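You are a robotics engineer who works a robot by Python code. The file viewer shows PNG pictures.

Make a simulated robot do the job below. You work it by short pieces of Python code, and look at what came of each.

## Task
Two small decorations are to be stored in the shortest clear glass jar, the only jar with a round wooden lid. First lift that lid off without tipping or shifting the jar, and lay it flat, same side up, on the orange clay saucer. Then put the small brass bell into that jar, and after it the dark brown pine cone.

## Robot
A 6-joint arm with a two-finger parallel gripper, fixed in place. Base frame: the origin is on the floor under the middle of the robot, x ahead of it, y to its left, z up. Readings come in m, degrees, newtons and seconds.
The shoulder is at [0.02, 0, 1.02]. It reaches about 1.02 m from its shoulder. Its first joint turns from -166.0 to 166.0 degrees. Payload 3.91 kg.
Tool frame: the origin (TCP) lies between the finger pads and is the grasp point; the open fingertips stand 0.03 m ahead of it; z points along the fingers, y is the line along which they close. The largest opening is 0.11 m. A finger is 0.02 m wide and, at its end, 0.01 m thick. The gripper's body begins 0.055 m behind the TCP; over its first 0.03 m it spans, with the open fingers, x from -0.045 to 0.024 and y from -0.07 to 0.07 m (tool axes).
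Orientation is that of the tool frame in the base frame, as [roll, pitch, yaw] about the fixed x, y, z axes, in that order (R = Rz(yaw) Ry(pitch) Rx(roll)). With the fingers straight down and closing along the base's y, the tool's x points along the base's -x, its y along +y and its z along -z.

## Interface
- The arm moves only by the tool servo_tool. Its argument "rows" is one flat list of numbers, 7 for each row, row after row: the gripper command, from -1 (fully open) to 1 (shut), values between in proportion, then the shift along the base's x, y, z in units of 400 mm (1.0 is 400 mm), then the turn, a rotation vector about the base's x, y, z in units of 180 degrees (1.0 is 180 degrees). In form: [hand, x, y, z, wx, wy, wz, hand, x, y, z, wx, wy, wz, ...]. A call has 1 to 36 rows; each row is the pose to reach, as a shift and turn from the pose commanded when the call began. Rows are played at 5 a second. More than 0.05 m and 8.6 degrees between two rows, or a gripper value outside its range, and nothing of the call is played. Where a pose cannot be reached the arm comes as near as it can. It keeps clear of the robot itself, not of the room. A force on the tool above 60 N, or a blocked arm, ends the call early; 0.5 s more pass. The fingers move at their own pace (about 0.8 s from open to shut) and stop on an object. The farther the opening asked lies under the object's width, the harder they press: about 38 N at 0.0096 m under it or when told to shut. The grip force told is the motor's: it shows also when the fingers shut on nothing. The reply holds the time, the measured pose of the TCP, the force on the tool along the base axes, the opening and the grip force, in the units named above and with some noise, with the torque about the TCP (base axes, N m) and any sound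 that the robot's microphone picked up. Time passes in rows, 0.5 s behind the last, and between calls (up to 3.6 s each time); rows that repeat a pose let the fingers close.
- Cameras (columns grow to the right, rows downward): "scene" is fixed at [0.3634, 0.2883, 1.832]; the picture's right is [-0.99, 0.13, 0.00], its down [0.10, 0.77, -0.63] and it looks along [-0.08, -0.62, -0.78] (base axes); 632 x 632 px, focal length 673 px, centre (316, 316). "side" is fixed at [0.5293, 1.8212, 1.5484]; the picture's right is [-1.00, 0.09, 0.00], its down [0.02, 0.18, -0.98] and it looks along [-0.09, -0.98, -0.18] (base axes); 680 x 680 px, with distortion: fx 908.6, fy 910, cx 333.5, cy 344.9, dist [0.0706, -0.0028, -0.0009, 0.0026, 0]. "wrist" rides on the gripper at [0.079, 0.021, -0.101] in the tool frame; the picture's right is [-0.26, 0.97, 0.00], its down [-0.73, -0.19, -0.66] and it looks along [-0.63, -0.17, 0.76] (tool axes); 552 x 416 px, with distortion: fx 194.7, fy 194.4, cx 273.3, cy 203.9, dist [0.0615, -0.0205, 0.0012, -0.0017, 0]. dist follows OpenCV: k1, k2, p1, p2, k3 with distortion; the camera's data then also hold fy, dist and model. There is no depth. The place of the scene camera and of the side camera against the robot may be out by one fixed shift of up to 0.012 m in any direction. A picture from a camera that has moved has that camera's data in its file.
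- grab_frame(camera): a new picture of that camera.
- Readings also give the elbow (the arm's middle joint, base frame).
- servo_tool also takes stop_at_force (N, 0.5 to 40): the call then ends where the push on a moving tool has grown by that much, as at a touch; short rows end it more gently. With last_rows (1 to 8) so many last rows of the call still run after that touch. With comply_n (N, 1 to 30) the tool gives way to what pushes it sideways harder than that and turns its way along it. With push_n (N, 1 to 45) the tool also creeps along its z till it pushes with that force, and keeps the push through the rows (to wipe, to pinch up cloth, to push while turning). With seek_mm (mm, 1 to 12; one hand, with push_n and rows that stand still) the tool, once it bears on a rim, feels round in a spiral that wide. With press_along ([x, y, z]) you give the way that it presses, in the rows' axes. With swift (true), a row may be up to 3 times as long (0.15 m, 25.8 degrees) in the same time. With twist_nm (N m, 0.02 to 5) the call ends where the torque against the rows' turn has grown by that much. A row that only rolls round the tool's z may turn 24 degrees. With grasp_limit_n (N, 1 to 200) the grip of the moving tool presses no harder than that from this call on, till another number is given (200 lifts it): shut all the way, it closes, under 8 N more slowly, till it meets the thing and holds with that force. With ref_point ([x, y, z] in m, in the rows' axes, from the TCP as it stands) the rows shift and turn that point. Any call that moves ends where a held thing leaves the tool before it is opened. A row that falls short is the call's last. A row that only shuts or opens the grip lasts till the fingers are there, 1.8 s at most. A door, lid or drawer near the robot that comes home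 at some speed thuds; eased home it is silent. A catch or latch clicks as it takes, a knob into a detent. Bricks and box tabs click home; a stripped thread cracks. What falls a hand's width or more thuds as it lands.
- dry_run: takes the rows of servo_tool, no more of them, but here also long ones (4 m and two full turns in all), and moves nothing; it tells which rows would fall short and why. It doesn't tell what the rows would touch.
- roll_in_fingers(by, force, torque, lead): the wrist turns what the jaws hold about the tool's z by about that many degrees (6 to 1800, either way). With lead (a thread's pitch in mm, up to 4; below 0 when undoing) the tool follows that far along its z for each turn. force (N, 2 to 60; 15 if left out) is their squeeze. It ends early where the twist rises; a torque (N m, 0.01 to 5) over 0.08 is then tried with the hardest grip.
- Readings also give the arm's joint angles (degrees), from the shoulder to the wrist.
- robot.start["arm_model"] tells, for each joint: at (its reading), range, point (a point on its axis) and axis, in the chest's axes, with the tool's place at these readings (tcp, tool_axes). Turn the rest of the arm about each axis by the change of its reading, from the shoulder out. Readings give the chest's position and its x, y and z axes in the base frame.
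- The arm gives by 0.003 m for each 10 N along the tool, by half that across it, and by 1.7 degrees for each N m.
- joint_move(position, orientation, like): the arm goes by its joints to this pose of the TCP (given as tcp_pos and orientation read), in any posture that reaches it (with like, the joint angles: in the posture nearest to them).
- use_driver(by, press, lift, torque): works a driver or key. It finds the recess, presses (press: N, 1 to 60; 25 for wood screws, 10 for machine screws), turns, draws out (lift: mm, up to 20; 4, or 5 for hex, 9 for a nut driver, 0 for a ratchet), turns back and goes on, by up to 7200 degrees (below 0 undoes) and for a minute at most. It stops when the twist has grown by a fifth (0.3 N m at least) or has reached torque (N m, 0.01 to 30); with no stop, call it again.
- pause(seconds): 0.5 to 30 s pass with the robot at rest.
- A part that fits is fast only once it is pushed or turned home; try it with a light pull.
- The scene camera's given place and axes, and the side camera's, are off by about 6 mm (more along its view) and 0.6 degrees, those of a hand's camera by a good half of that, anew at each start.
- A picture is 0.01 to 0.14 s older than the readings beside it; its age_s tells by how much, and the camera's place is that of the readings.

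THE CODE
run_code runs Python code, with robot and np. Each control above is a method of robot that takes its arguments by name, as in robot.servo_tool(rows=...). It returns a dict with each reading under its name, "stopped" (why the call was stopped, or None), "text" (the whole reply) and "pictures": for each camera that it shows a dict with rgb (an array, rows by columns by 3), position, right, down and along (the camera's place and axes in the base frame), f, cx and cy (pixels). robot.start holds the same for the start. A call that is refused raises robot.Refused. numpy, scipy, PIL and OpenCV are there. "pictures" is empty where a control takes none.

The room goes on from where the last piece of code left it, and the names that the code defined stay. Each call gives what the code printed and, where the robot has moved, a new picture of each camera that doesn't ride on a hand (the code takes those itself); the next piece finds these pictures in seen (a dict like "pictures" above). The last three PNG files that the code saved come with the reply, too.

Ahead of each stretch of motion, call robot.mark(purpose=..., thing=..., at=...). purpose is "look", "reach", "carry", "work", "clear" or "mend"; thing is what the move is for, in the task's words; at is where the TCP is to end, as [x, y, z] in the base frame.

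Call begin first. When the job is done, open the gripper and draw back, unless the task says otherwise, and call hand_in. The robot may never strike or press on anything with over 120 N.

Request:
begin()

```text
The code runs in /workdir/runs/start0.
time: 0.0
tcp_pos: [0.1377, -0.3421, 1.319]
orientation: [180.0, 0.2, 180.0]
wrist_force: [-0.2, 0.0, -0.8]
torque: [0.02, -0.04, -0.03]
finger_gap: 0.11
gripper_force: 0.1
joint angles: [71.1, -0.1, 0.0, 73.8, 0.1, 106.3, -71.1]
elbow: [0.0127, 0.0301, 1.4385]
chest position: [0.0, -0.0005, 1.0192]
chest axes: [[1.0, 0.0002, 0.0], [-0.0002, 1.0, 0.0], [0.0, 0.0, 1.0]]
at 0 s; pictures: scene, side
```

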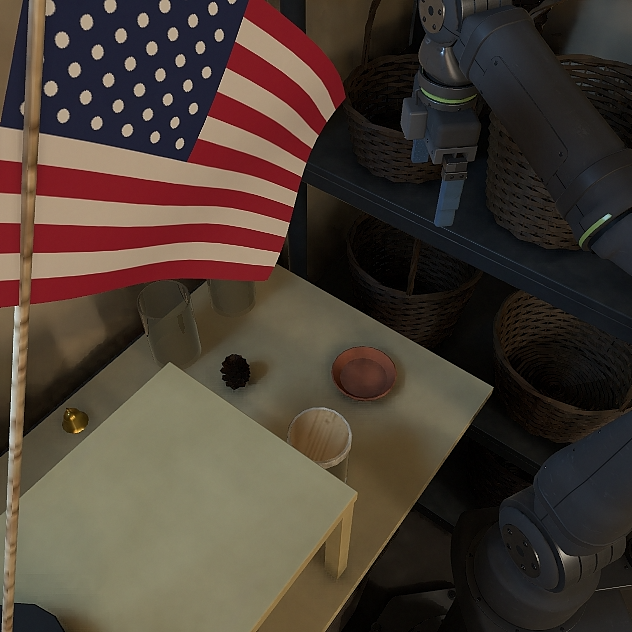

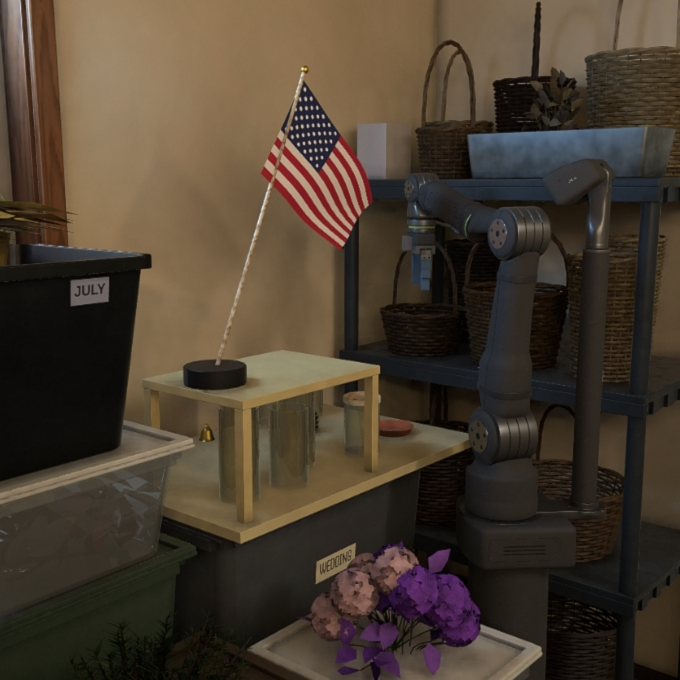

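```python
import cv2, json
from PIL import Image
print(robot.start.keys())
print(robot.start['arm_model'])
print(robot.start['text'])
P=robot.start['pictures']
for k,v in P.items(): print(k,{a:b for a,b in v.items() if a!='rgb'})
w=robot.grab_frame(camera='wrist')
print(w.keys())
W0=w['pictures']['wrist']
print({a:b for a,b in W0.items() if a!='rgb'})
def save(img,name,box=None,s=1,gam=1.0):
    im=img
    if box: im=im[box[1]:box[3],box[0]:box[2]]
    im=(255*(im/255.)**gam).astype(np.uint8)
    im=cv2.resize(im,None,fx=s,fy=s,interpolation=cv2.INTER_CUBIC)
    Image.fromarray(im).save(name)
save(W0['rgb'],'w.png',s=2,gam=0.7)
save(P['scene']['rgb'],'a.png',(30,250,430,530),3,0.7)
save(P['side']['rgb'],'b.png',(130,330,480,550),3.5,0.7)
```

```text
dict_keys(['stopped', 'text', 'time', 'tcp_pos', 'orientation', 'wrist_force', 'torque', 'finger_gap', 'gripper_force', 'joint angles', 'elbow', 'chest position', 'chest axes', 'pictures', 'arm_model'])
{'at': [71.13, -0.12, 0.0, 73.78, 0.09, 106.28, -71.14], 'range': [[-164.0, 164.0], [-84.0, 118.0], [0.0, 0.0], [2.0, 152.0], [-164.0, 164.0], [-115.0, 115.0], [-172.0, 172.0]], 'point': [[0.02, 0.0, -0.17], [0.02, 0.0, 0.0], [0.0199, 0.0002, 0.126], [0.01, 0.0292, 0.4199], [0.0525, -0.095, 0.4272], [0.1369, -0.342, 0.5037], [0.137, -0.342, 0.4337]], 'axis': [[0.0, 0.0, -1.0], [0.9462, 0.3235, 0.0], [0.0, 0.0, 0.0], [0.9462, 0.3235, 0.0], [0.3104, -0.908, 0.2814], [0.9461, 0.3239, 0.0015], [0.0018, -0.0006, -1.0]], 'slides': [False, False, False, False, False, False, False], 'tcp': [0.1373, -0.3421, 0.2987], 'tool_axes': [[-1.0, -0.0006, -0.0018], [-0.0006, 1.0, -0.0006], [0.0018, -0.0006, -1.0]]}
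time: 0.0
tcp_pos: [0.1377, -0.3421, 1.319]
orientation: [180.0, 0.2, 180.0]
wrist_force: [-0.2, 0.0, -0.8]
torque: [0.02, -0.04, -0.03]
finger_gap: 0.11
gripper_force: 0.1
joint angles: [71.1, -0.1, 0.0, 73.8, 0.1, 106.3, -71.1]
elbow: [0.0127, 0.0301, 1.4385]
chest position: [0.0, -0.0005, 1.0192]
chest axes: [[1.0, 0.0002, 0.0], [-0.0002, 1.0, 0.0], [0.0, 0.0, 1.0]]
scene {'position': array([0.3634, 0.2883, 1.832 ]), 'right': array([-0.9909,  0.1349,  0.    ]), 'down': array([ 0.1049,  0.7704, -0.6288]), 'along': array([-0.0848, -0.6231, -0.7775]), 'f': 673.2, 'cx': 316.0, 'cy': 316.0, 'age_s': 0.097}
wrist {'position': array([ 0.0581, -0.3207,  1.4192]), 'right': array([2.562e-01, 9.666e-01, 4.000e-04]), 'down': array([ 0.7291, -0.1935,  0.6565]), 'along': array([ 0.6347, -0.1679, -0.7543]), 'f': 194.7, 'cx': 273.3, 'cy': 203.9, 'fy': 194.4, 'dist': array([ 0.0615, -0.0205,  0.0012, -0.0017,  0.    ]), 'model': 'radial', 'age_s': 0.016}
side {'position': array([0.5293, 1.8212, 1.5484]), 'right': array([-0.9962,  0.0873,  0.    ]), 'down': array([ 0.0156,  0.1784, -0.9838]), 'along': array([-0.0859, -0.9801, -0.1791]), 'f': 908.6, 'cx': 333.5, 'cy': 344.9, 'fy': 910.0, 'dist': array([ 0.0706, -0.0028, -0.0009,  0.0026,  0.    ]), 'model': 'radial', 'age_s': 0.039}
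dict_keys(['stopped', 'text', 'taken', 'pictures'])
{'position': array([ 0.0581, -0.3207,  1.4192]), 'right': array([2.562e-01, 9.666e-01, 4.000e-04]), 'down': array([ 0.7291, -0.1935,  0.6565]), 'along': array([ 0.6347, -0.1679, -0.7543]), 'f': 194.7, 'cx': 273.3, 'cy': 203.9, 'fy': 194.4, 'dist': array([ 0.0615, -0.0205,  0.0012, -0.0017,  0.    ]), 'model': 'radial', 'age_s': 0.016}
at 0 s; pictures: w.png, a.png, b.png
```

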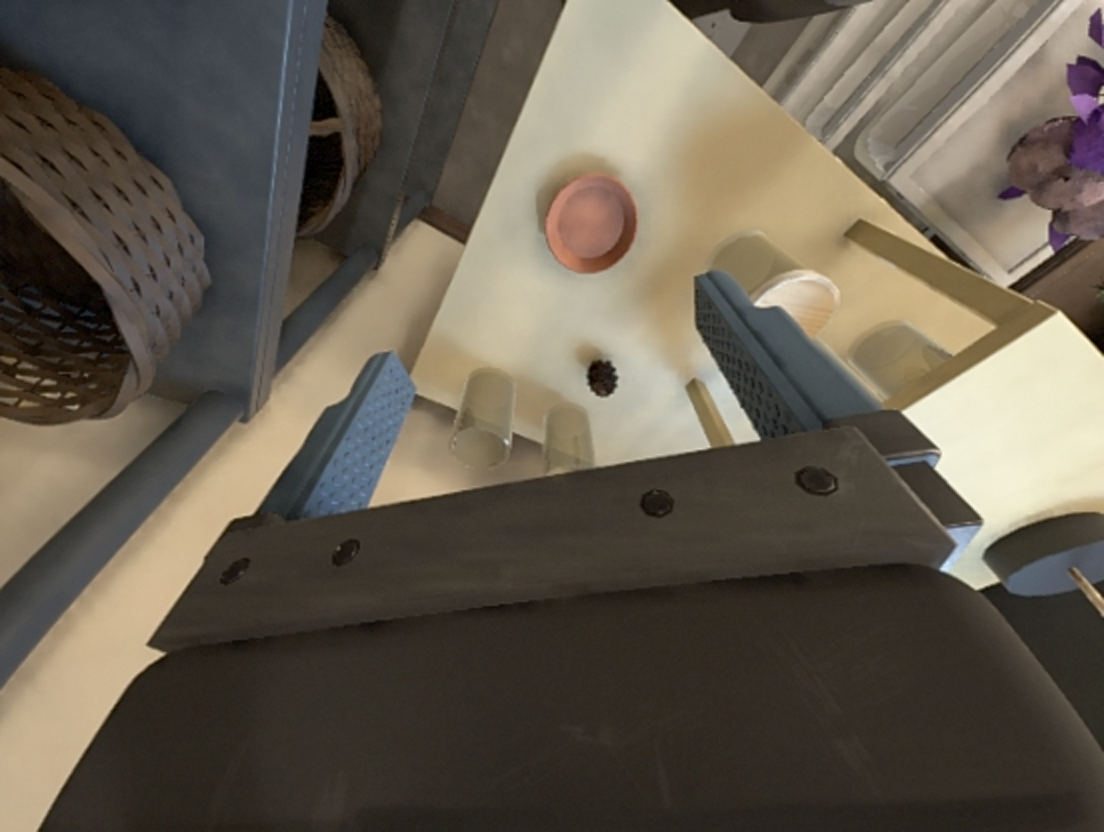

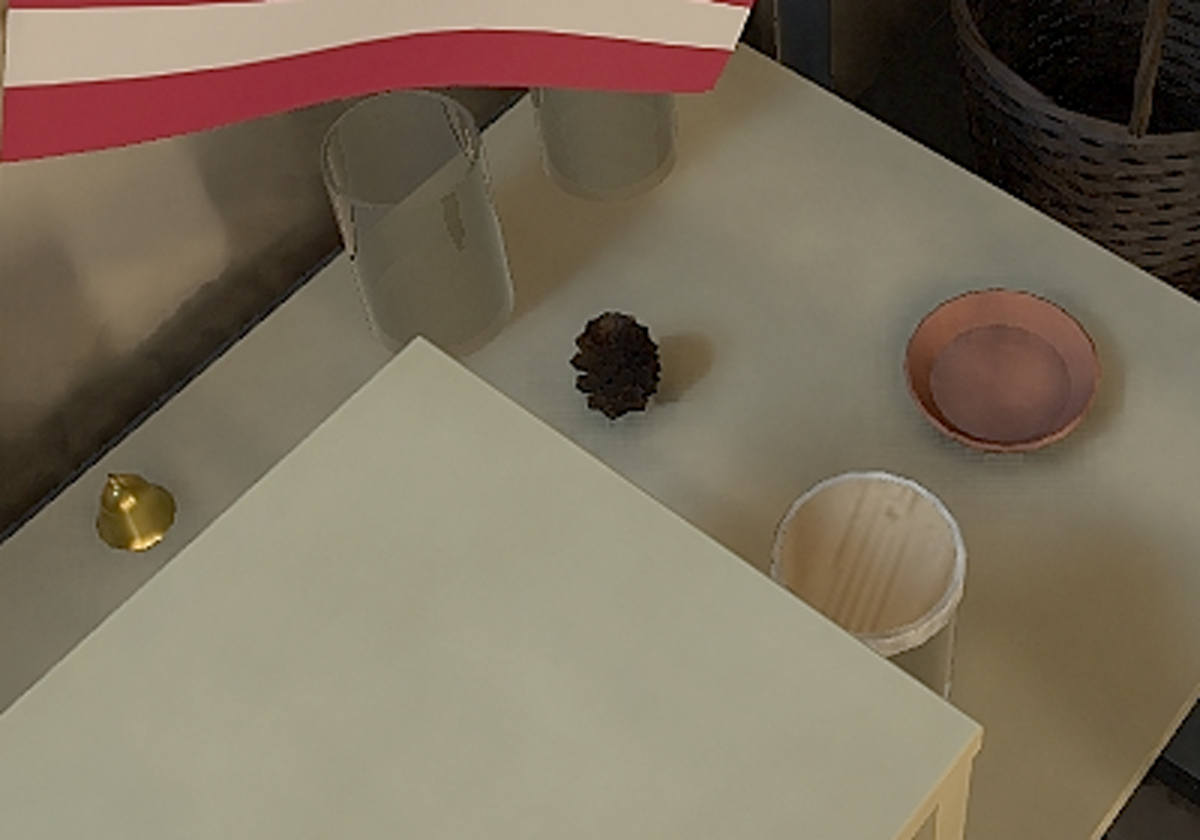

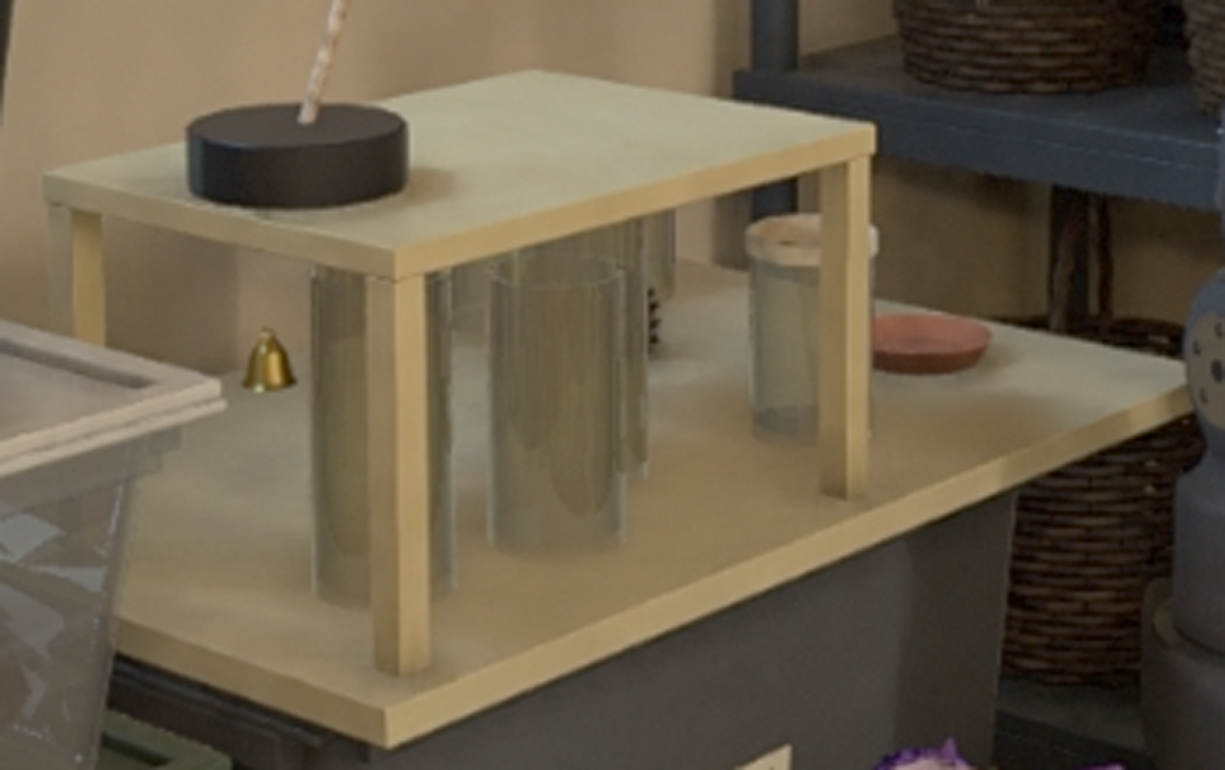

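```python
from scipy.spatial.transform import Rotation as Rot
from scipy.optimize import least_squares
def grab(cam,n=4):
    ims=[];
    for i in range(n):
        c=robot.grab_frame(camera=cam)['pictures'][cam]; ims.append(c['rgb'].astype(float))
    c=dict(c); c['rgb']=np.mean(ims,0).astype(np.uint8); return c
def KK(c): return np.array([[c['f'],0,c['cx']],[0,c.get('fy',c['f']),c['cy']],[0,0,1.]])
def RR(c): return np.array([c['right'],c['down'],c['along']])
def ray(c,uv):
    p=cv2.undistortPointsIter(np.array([[uv]],float),KK(c),np.array(c.get('dist',np.zeros(5)),float),None,None,(3,50,1e-9))[0,0]
    d=RR(c).T@np.array([p[0],p[1],1]); return np.array(c['position']),d/np.linalg.norm(d)
def proj(c,X):
    X=np.atleast_2d(np.array(X,float)); Y=(X-c['position'])@RR(c).T
    p,_=cv2.projectPoints(Y,np.zeros(3),np.zeros(3),KK(c),np.array(c.get('dist',np.zeros(5)),float)); return p[:,0]
def onz(c,uv,z):
    o,d=ray(c,uv); return o+d*(z-o[2])/d[2]
def tri(*obs):
    A=np.zeros((3,3));b=np.zeros(3)
    for c,uv in obs:
        o,d=ray(c,uv);M=np.eye(3)-np.outer(d,d);A+=M;b+=M@o
    X=np.linalg.solve(A,b)
    return X.round(4),[(proj(c,X)[0]-uv).round(1).tolist() for c,uv in obs]
SC=grab('scene',6);SD=grab('side',6);W0=grab('wrist',6)
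A=lambda x,y:(30+(x+.5)/3-.5,250+(y+.5)/3-.5)
B=lambda x,y:(130+(x+.5)/3.5-.5,330+(y+.5)/3.5-.5)
Wp=lambda x,y:((x+.5)/2-.5,(y+.5)/2-.5)
print('stand corner near',tri((SC,A(982,729)),(SD,B(874,124)),(W0,Wp(1059,311))))
print('stand corner far',tri((SC,A(420,336)),(SD,B(533,69))))
print('saucer',tri((SC,A(1002,369)),(SD,B(925,331)),(W0,Wp(591,223))))
print('lid',tri((SC,A(869,557)),(SD,B(812,231))))
print('bell top',tri((SC,A(112,476)),(SD,B(267,328))))
print('bell base',tri((SC,A(138,516)),(SD,B(270,381))))
print('cone',tri((SC,A(616,364)),(W0,Wp(602,377))))
print('table corner',tri((SC,(493,387)),(W0,Wp(600,-60))))
print('table corner2',tri((SC,A(670,0)),(W0,Wp(405,390))))
print('leg foot',tri((SC,(338,579)),(SD,B(848,498)),(W0,Wp(858,219))))
print('flag tip',tri((SC,(270,280)),(SD,(342,247))))
print('flag tip2',tri((SC,(345,95)),(SD,(373,198))))
save(SC['rgb'],'a.png',None,2,0.7)
save(SD['rgb'],'b.png',(130,40,680,560),2.4,0.7)
save(W0['rgb'],'w.png',(200,60,540,260),4,0.8)
```

```text
stand corner near (array([ 0.2772, -0.0078,  1.1654]), [[2.1, -4.1], [-1.7, 2.3], [4.7, 0.0]])
stand corner far (array([ 0.4717, -0.1938,  1.1724]), [[2.0, 0.1], [-1.0, -0.2]])
saucer (array([ 0.2005, -0.3014,  0.9553]), [[4.2, -6.1], [-2.0, 2.8], [2.7, 0.7]])
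lid (array([ 0.2998, -0.1233,  1.0782]), [[2.6, -0.1], [-1.5, 0.0]])
bell top (array([ 0.6503, -0.2668,  0.9856]), [[2.2, 0.2], [-1.2, -0.4]])
bell base (array([ 0.6485, -0.2658,  0.9488]), [[1.7, 0.1], [-1.0, -0.3]])
cone (array([ 0.4111, -0.3281,  0.9499]), [[-1.4, -1.4], [0.5, -0.9]])
table corner (array([ 8.000e-04, -2.600e-01,  9.181e-01]), [[0.4, 0.0], [-0.1, 0.6]])
table corner2 (array([ 0.3646, -0.6237,  0.931 ]), [[-2.9, -5.8], [2.4, -3.1]])
leg foot (array([ 0.2897, -0.0021,  0.9316]), [[3.7, -9.0], [-0.6, 5.0], [4.4, 2.1]])
flag tip (array([ 0.3469, -0.0952,  1.4078]), [[4.2, 0.0], [-1.7, -0.1]])
flag tip2 (array([ 0.2674, -0.208 ,  1.5063]), [[4.3, -0.4], [-1.6, 0.2]])
at 0 s; pictures: a.png, b.png, w.png
```

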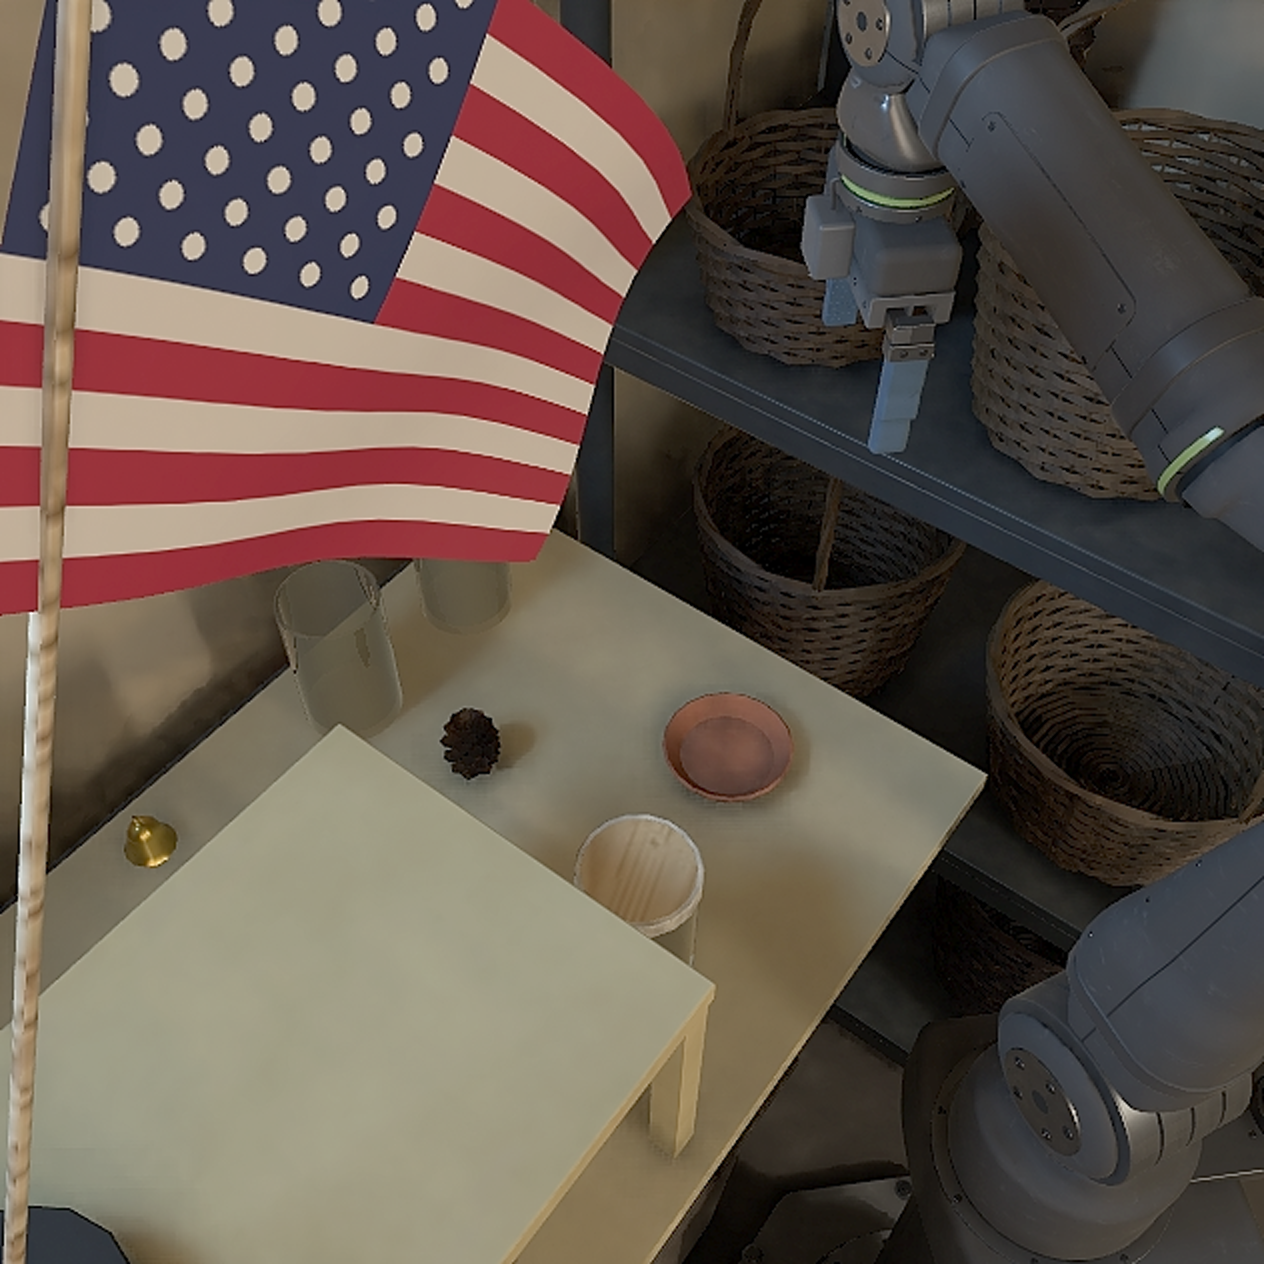

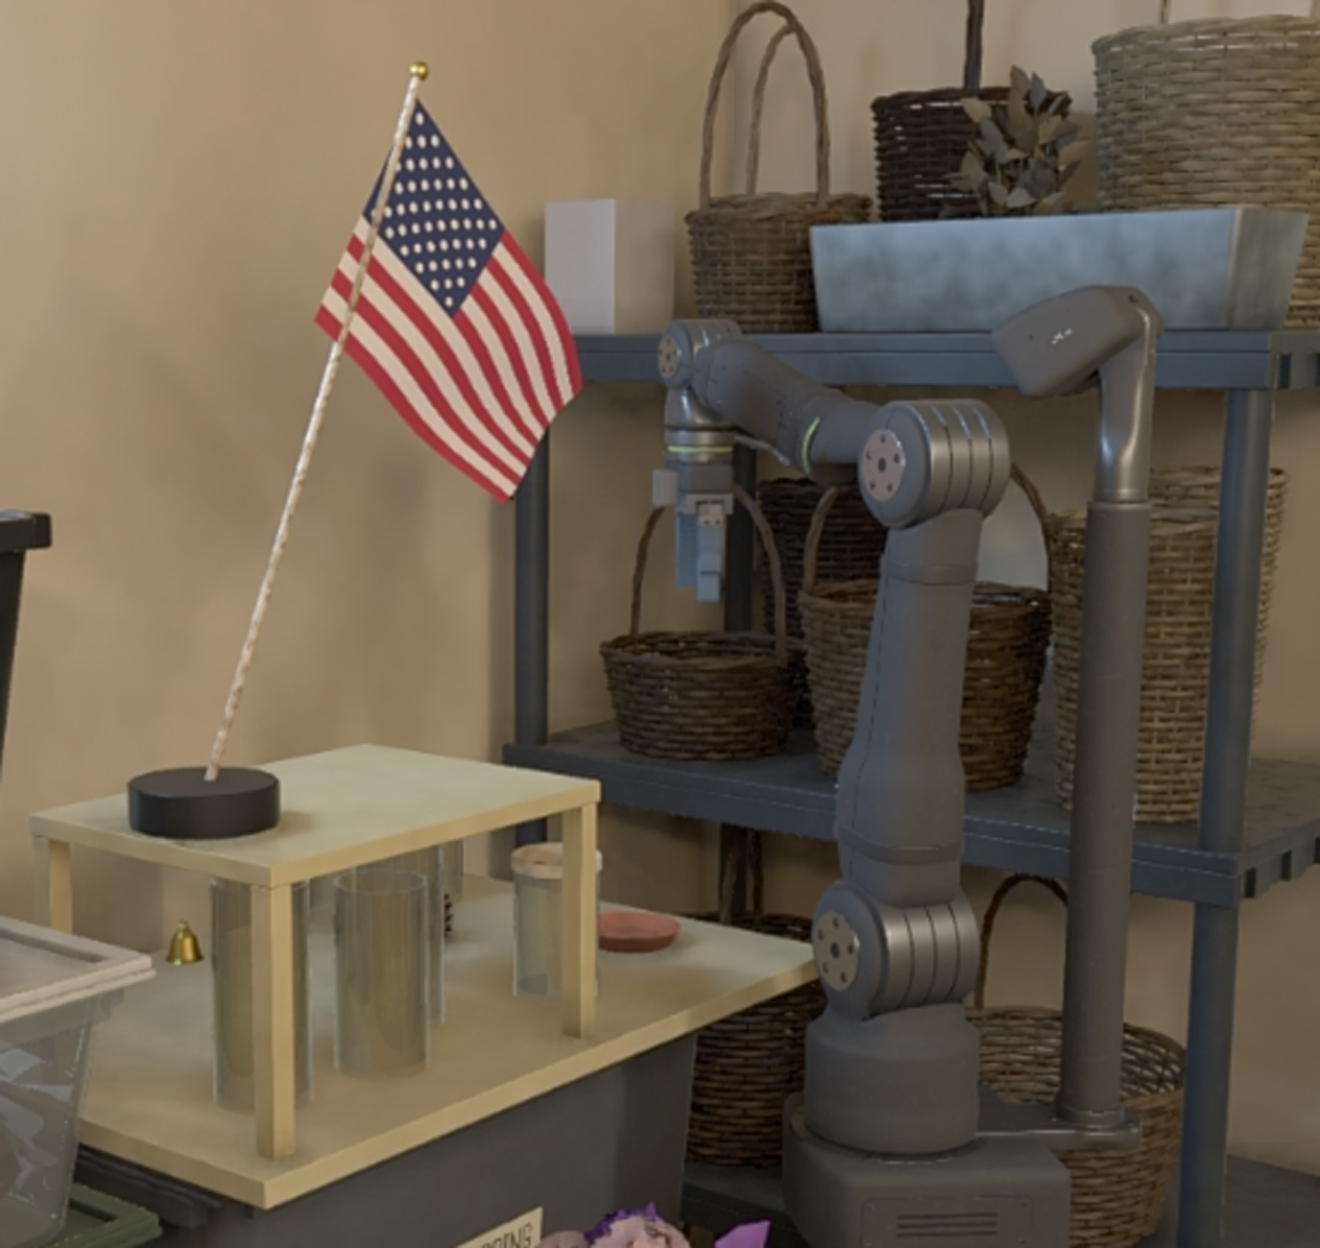

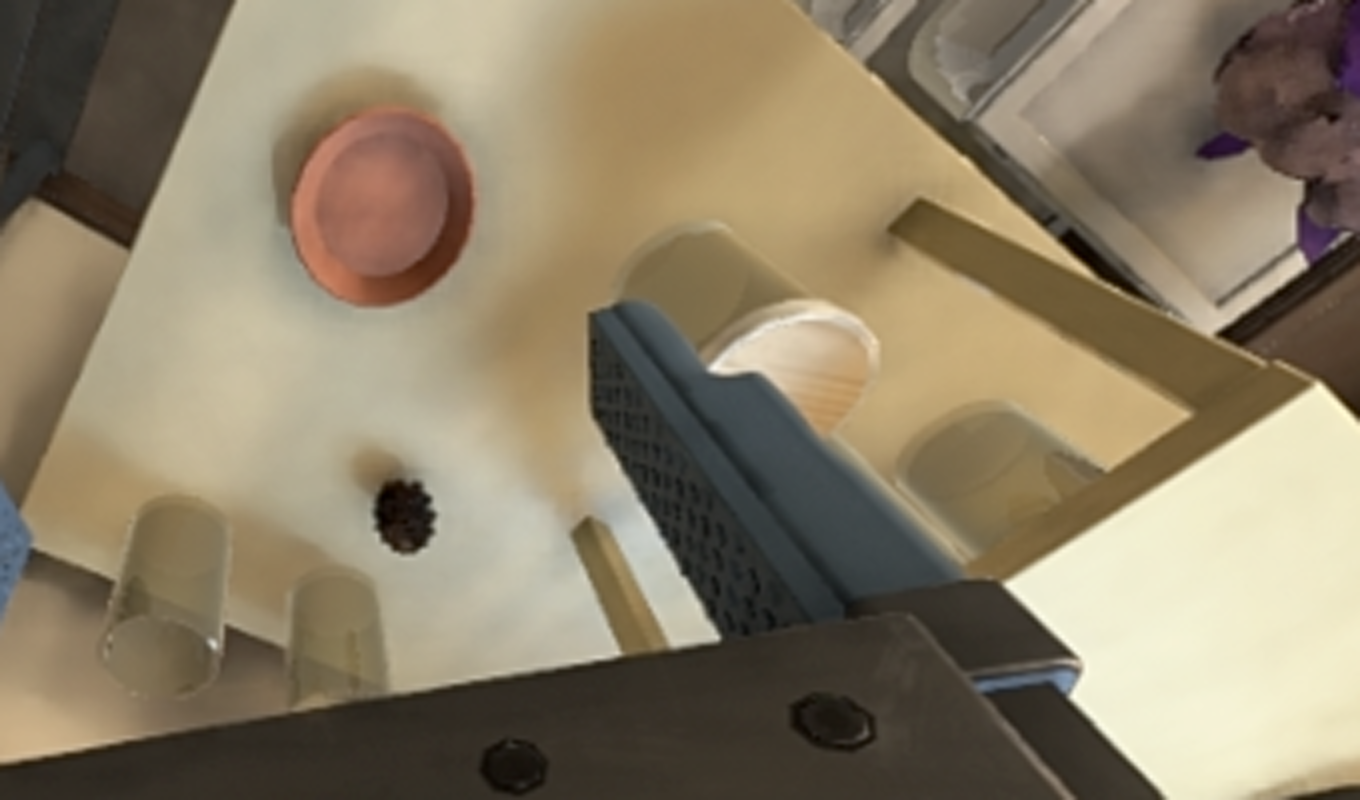

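```python
def crop(c,box,s,gam=0.7,pts=None,step=10):
    im=c['rgb'][box[1]:box[3],box[0]:box[2]]
    im=(255*(im/255.)**gam).astype(np.uint8)
    im=cv2.resize(im,None,fx=s,fy=s,interpolation=cv2.INTER_CUBIC).copy()
    T=lambda u,v:(int(round((u-box[0]+.5)*s-.5)),int(round((v-box[1]+.5)*s-.5)))
    for u in range((box[0]//step+1)*step,box[2],step):
        x,_=T(u,0); cv2.line(im,(x,0),(x,6),(0,255,255),1); cv2.putText(im,str(u),(x-12,18),0,0.35,(0,255,255),1)
    for v in range((box[1]//step+1)*step,box[3],step):
        _,y=T(0,v); cv2.line(im,(0,y),(6,y),(0,255,255),1); cv2.putText(im,str(v),(8,y+4),0,0.35,(0,255,255),1)
    if pts is not None:
        for p in pts: cv2.circle(im,T(*p),1,(255,0,0),-1)
    return im
def put(im,n): Image.fromarray(im).save(n)
def Rm(o): return Rot.from_euler('xyz',o,degrees=True).as_matrix()
p0=np.array(robot.start['tcp_pos']);R0=Rm(robot.start['orientation'])
tips=np.array([[x,y,0.03] for x in(-.01,.01) for y in(-.065,-.055,.055,.065)])
TW=p0+tips@R0.T
put(crop(SC,(390,110,490,240),8,0.6,proj(SC,TW)),'a.png')
put(crop(SD,(390,220,460,300),12,0.6,proj(SD,TW)),'b.png')
put(crop(W0,(150,110,400,240),5,0.8,proj(W0,TW)),'w.png')
print(tips,proj(SC,TW),proj(SD,TW),proj(W0,TW))
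```

```text
[[-0.01  -0.065  0.03 ]
 [-0.01  -0.055  0.03 ]
 [-0.01   0.055  0.03 ]
 [-0.01   0.065  0.03 ]
 [ 0.01  -0.065  0.03 ]
 [ 0.01  -0.055  0.03 ]
 [ 0.01   0.055  0.03 ]
 [ 0.01   0.065  0.03 ]] [[408.3219255  148.85539996]
 [410.03188154 153.63327304]
 [430.60169699 211.10841602]
 [432.64805918 216.82625824]
 [423.37610352 147.61008319]
 [425.19052729 152.36940933]
 [447.01294837 209.61073333]
 [449.18351223 215.30423307]] [[408.10328253 285.17557229]
 [408.7807816  285.6367847 ]
 [416.64344759 290.98814332]
 [417.39776521 291.50141769]
 [416.0657469  285.11296869]
 [416.77760537 285.57355874]
 [425.03893907 290.91754056]
 [425.83149555 291.43009269]] [[203.11295303 200.07889954]
 [213.8569395  197.78641471]
 [346.00103977 169.12843079]
 [359.9038693  166.06798459]
 [190.76521124 181.43773292]
 [202.32671631 178.79592291]
 [345.54986903 144.81538439]
 [360.79316122 141.07365658]]
at 0 s; pictures: a.png, b.png, w.png
```

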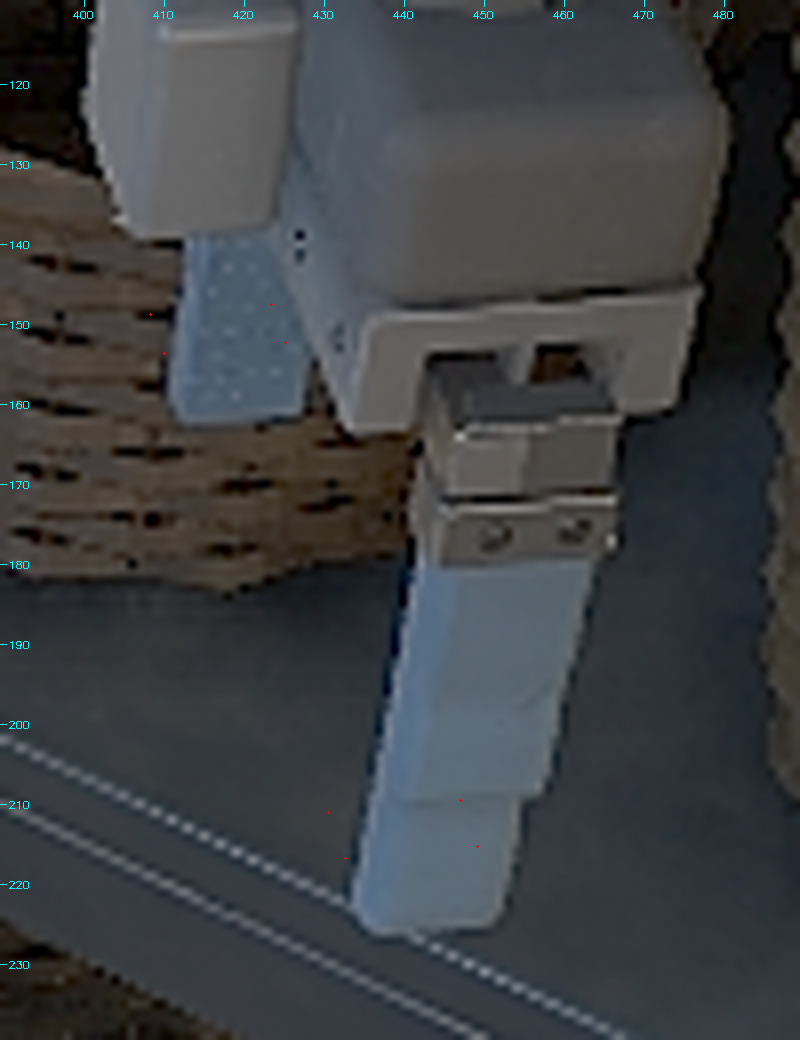

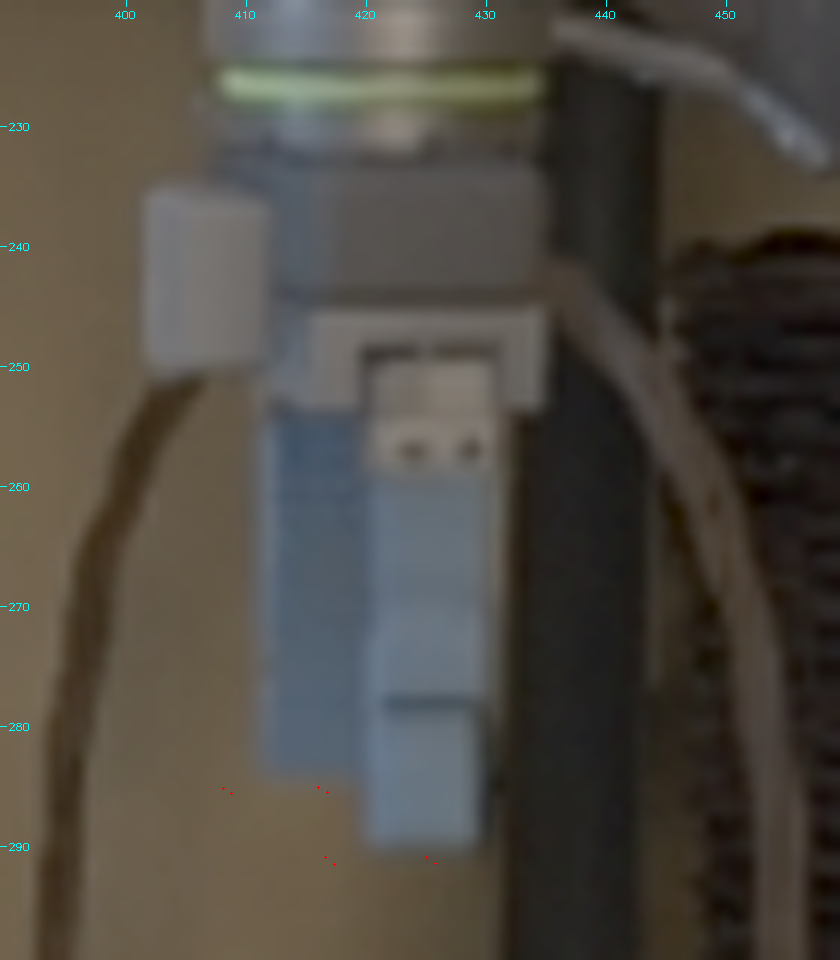

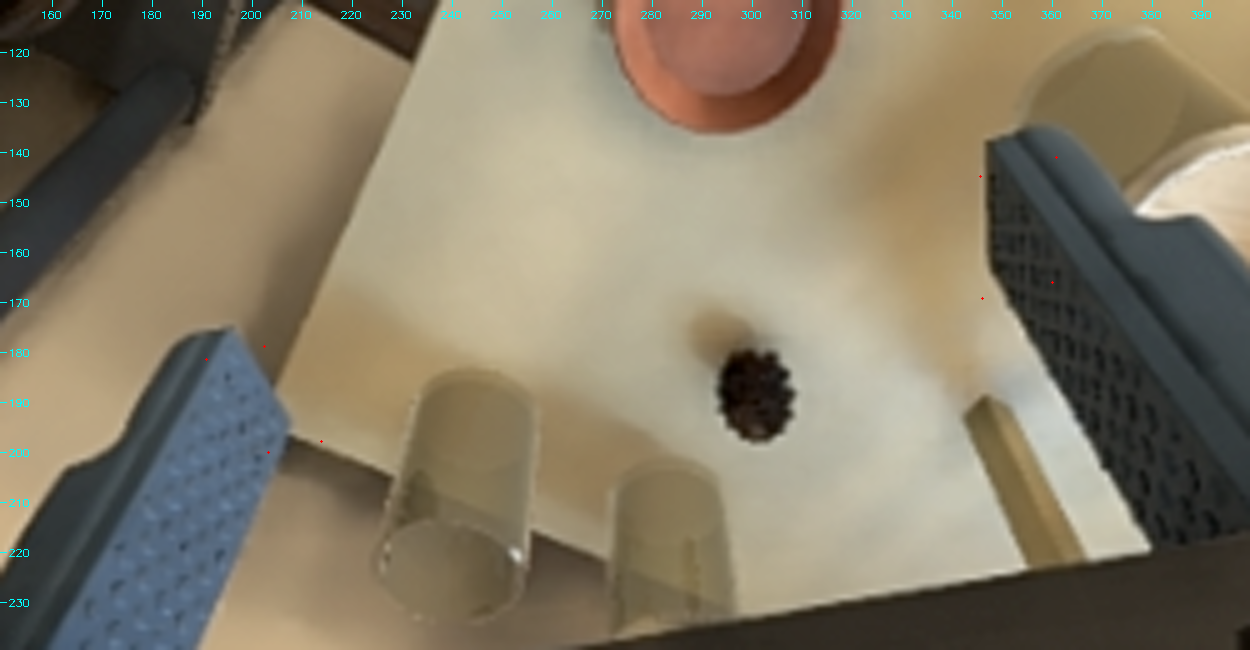

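```python
def tile(ims,n):
    h=max(i.shape[0] for i in ims);w=max(i.shape[1] for i in ims)
    ims=[np.pad(i,((0,h-i.shape[0]+2),(0,w-i.shape[1]+2),(0,0))) for i in ims]
    while len(ims)%n: ims.append(np.zeros_like(ims[0]))
    return np.vstack([np.hstack(ims[i:i+n]) for i in range(0,len(ims),n)])
def around(c,u,v,r=20,s=10,gam=0.7,pts=None):
    H,Wd=c['rgb'].shape[:2]; u=int(np.clip(u,r,Wd-r)); v=int(np.clip(v,r,H-r))
    return crop(c,(u-r,v-r,u+r,v+r),s,gam,pts,step=5 if s>=8 else 10)
put(tile([around(SC,*p) for p in[(355,495),(170,362),(338,572),(490,388),(268,278),(343,95),(188,160),(75,420),(235,372)]],3),'a.png')
put(tile([around(SD,*p) for p in[(377,368),(282,350),(372,470),(242,402),(342,245),(371,200),(319,170),(207,433),(145,382)]],3),'b.png')
put(tile([around(W0,*p) for p in[(527,155),(430,113),(347,192),(300,188),(535,287),(410,148)]],3),'w.png')
```

```text
at 0 s; pictures: a.png, b.png, w.png
```

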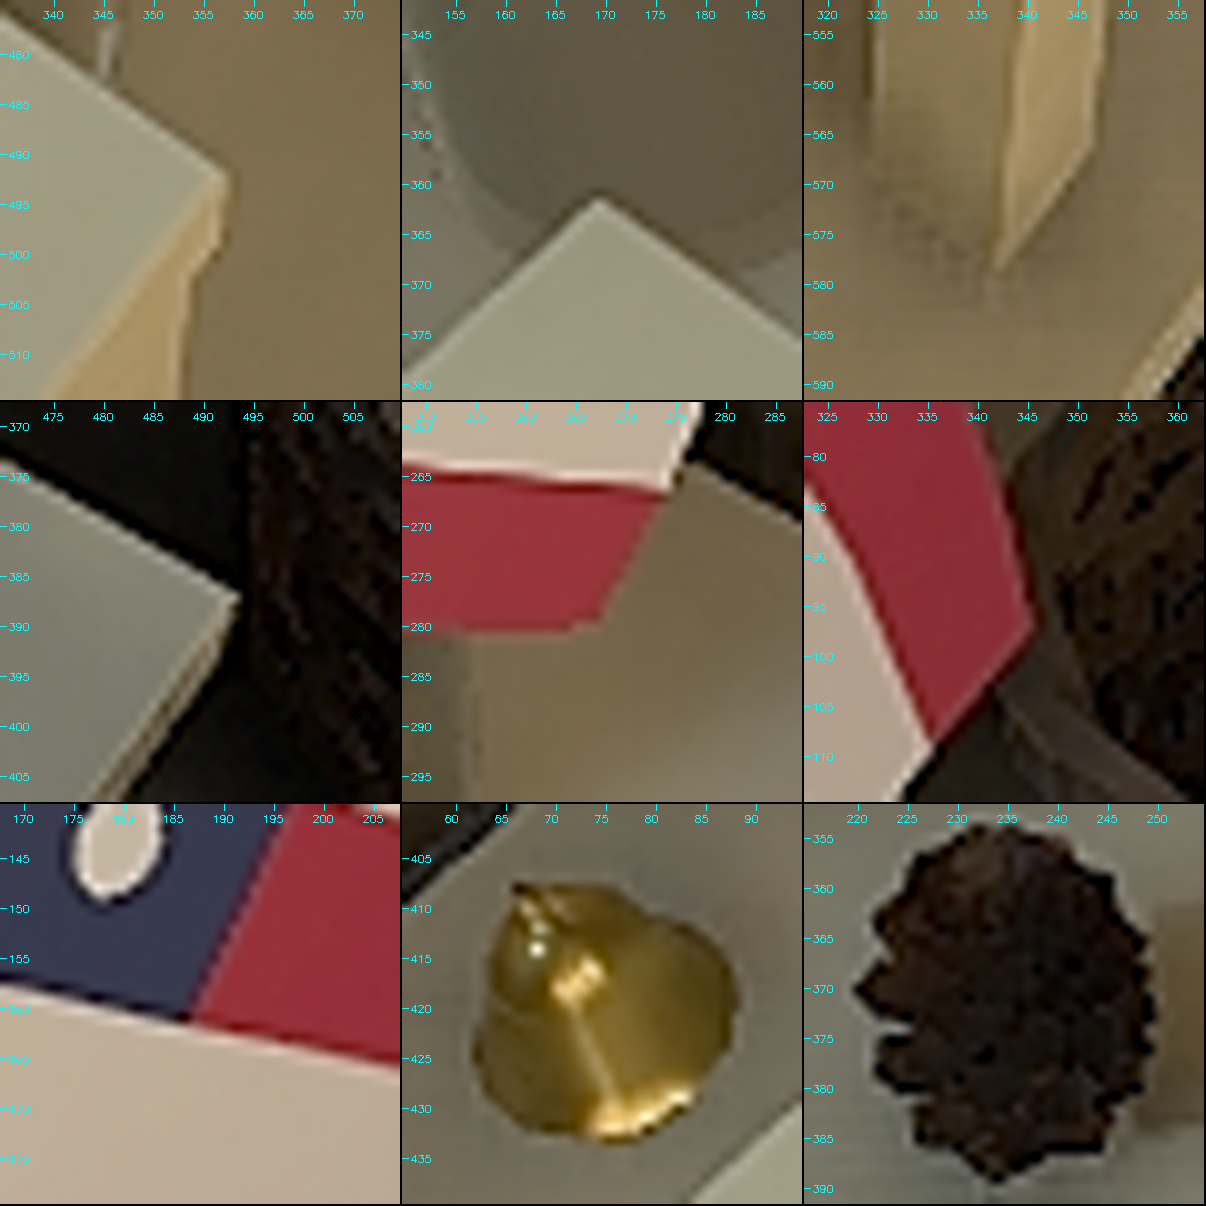

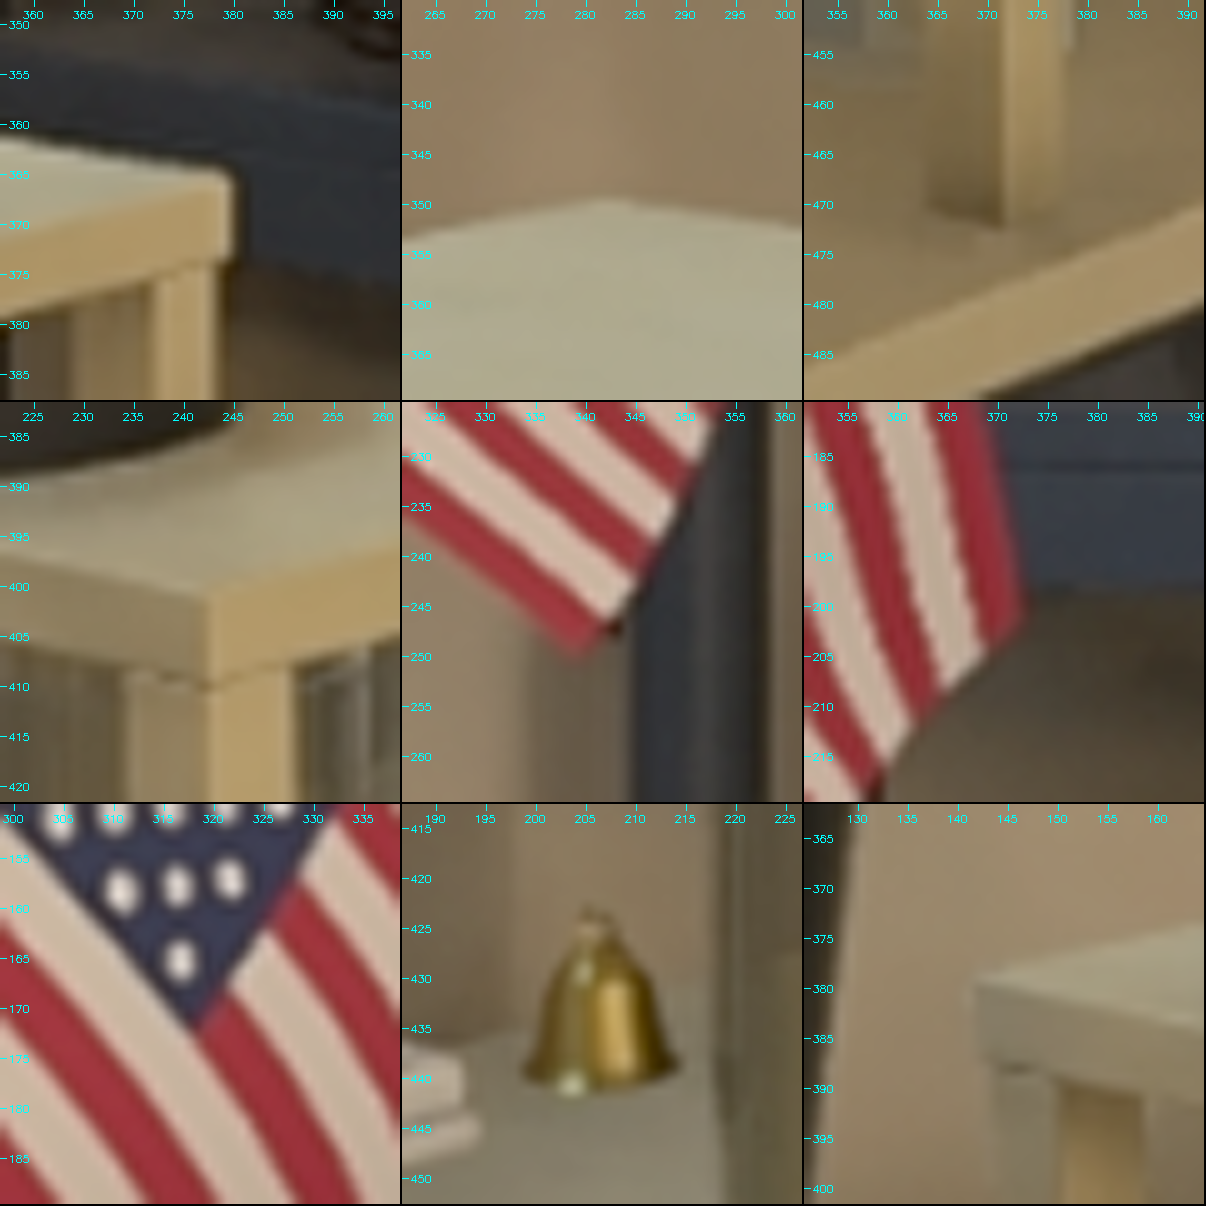

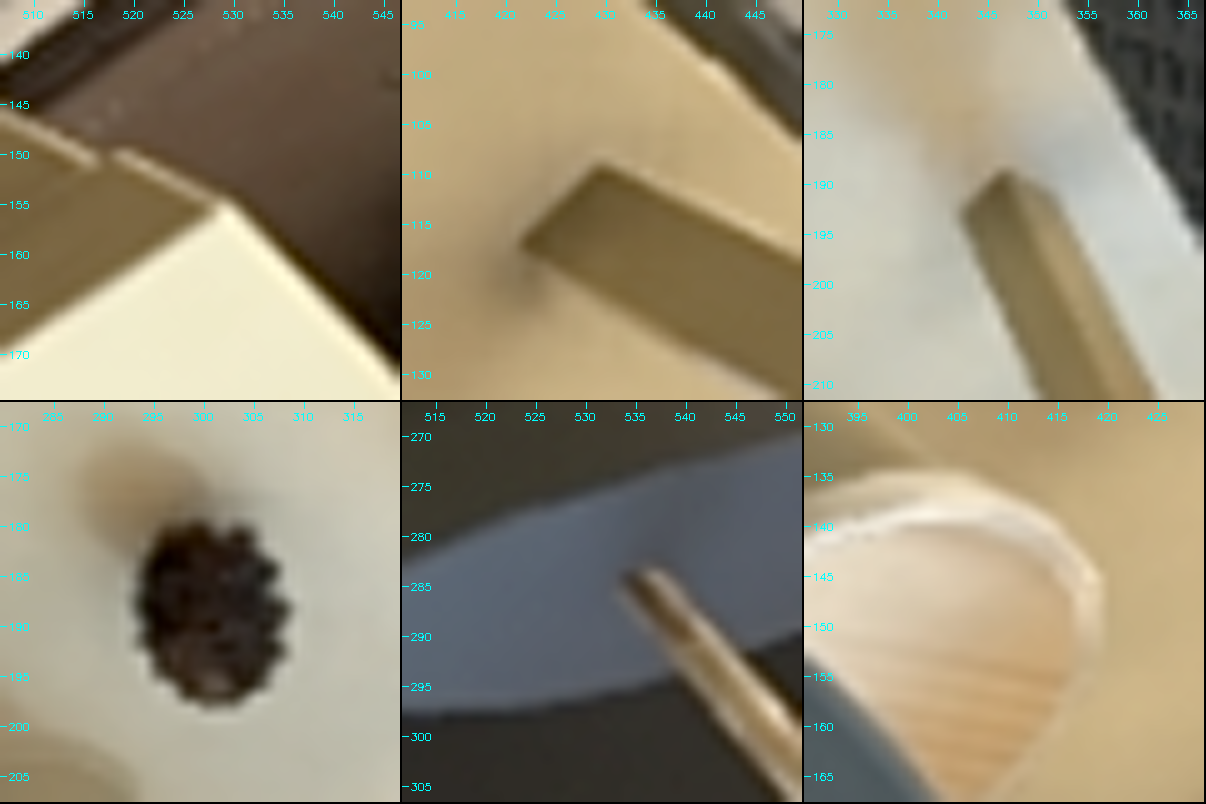

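```python
put(tile([around(SC,520,550,25,8,0.5),around(SC,430,20,25,8,0.5),around(SD,478,436,20,10,.6),around(SD,497,233,20,10,.6),around(SD,408,188,20,10,.6),around(SD,218,362,20,10,.6)],3),'a.png')
put(tile([around(SC,364,373,38,8),around(SC,320,440,38,8),around(W0,295,111,38,8),around(SD,378,424,38,8)],2),'b.png')
```

```text
at 0 s; pictures: a.png, b.png
```

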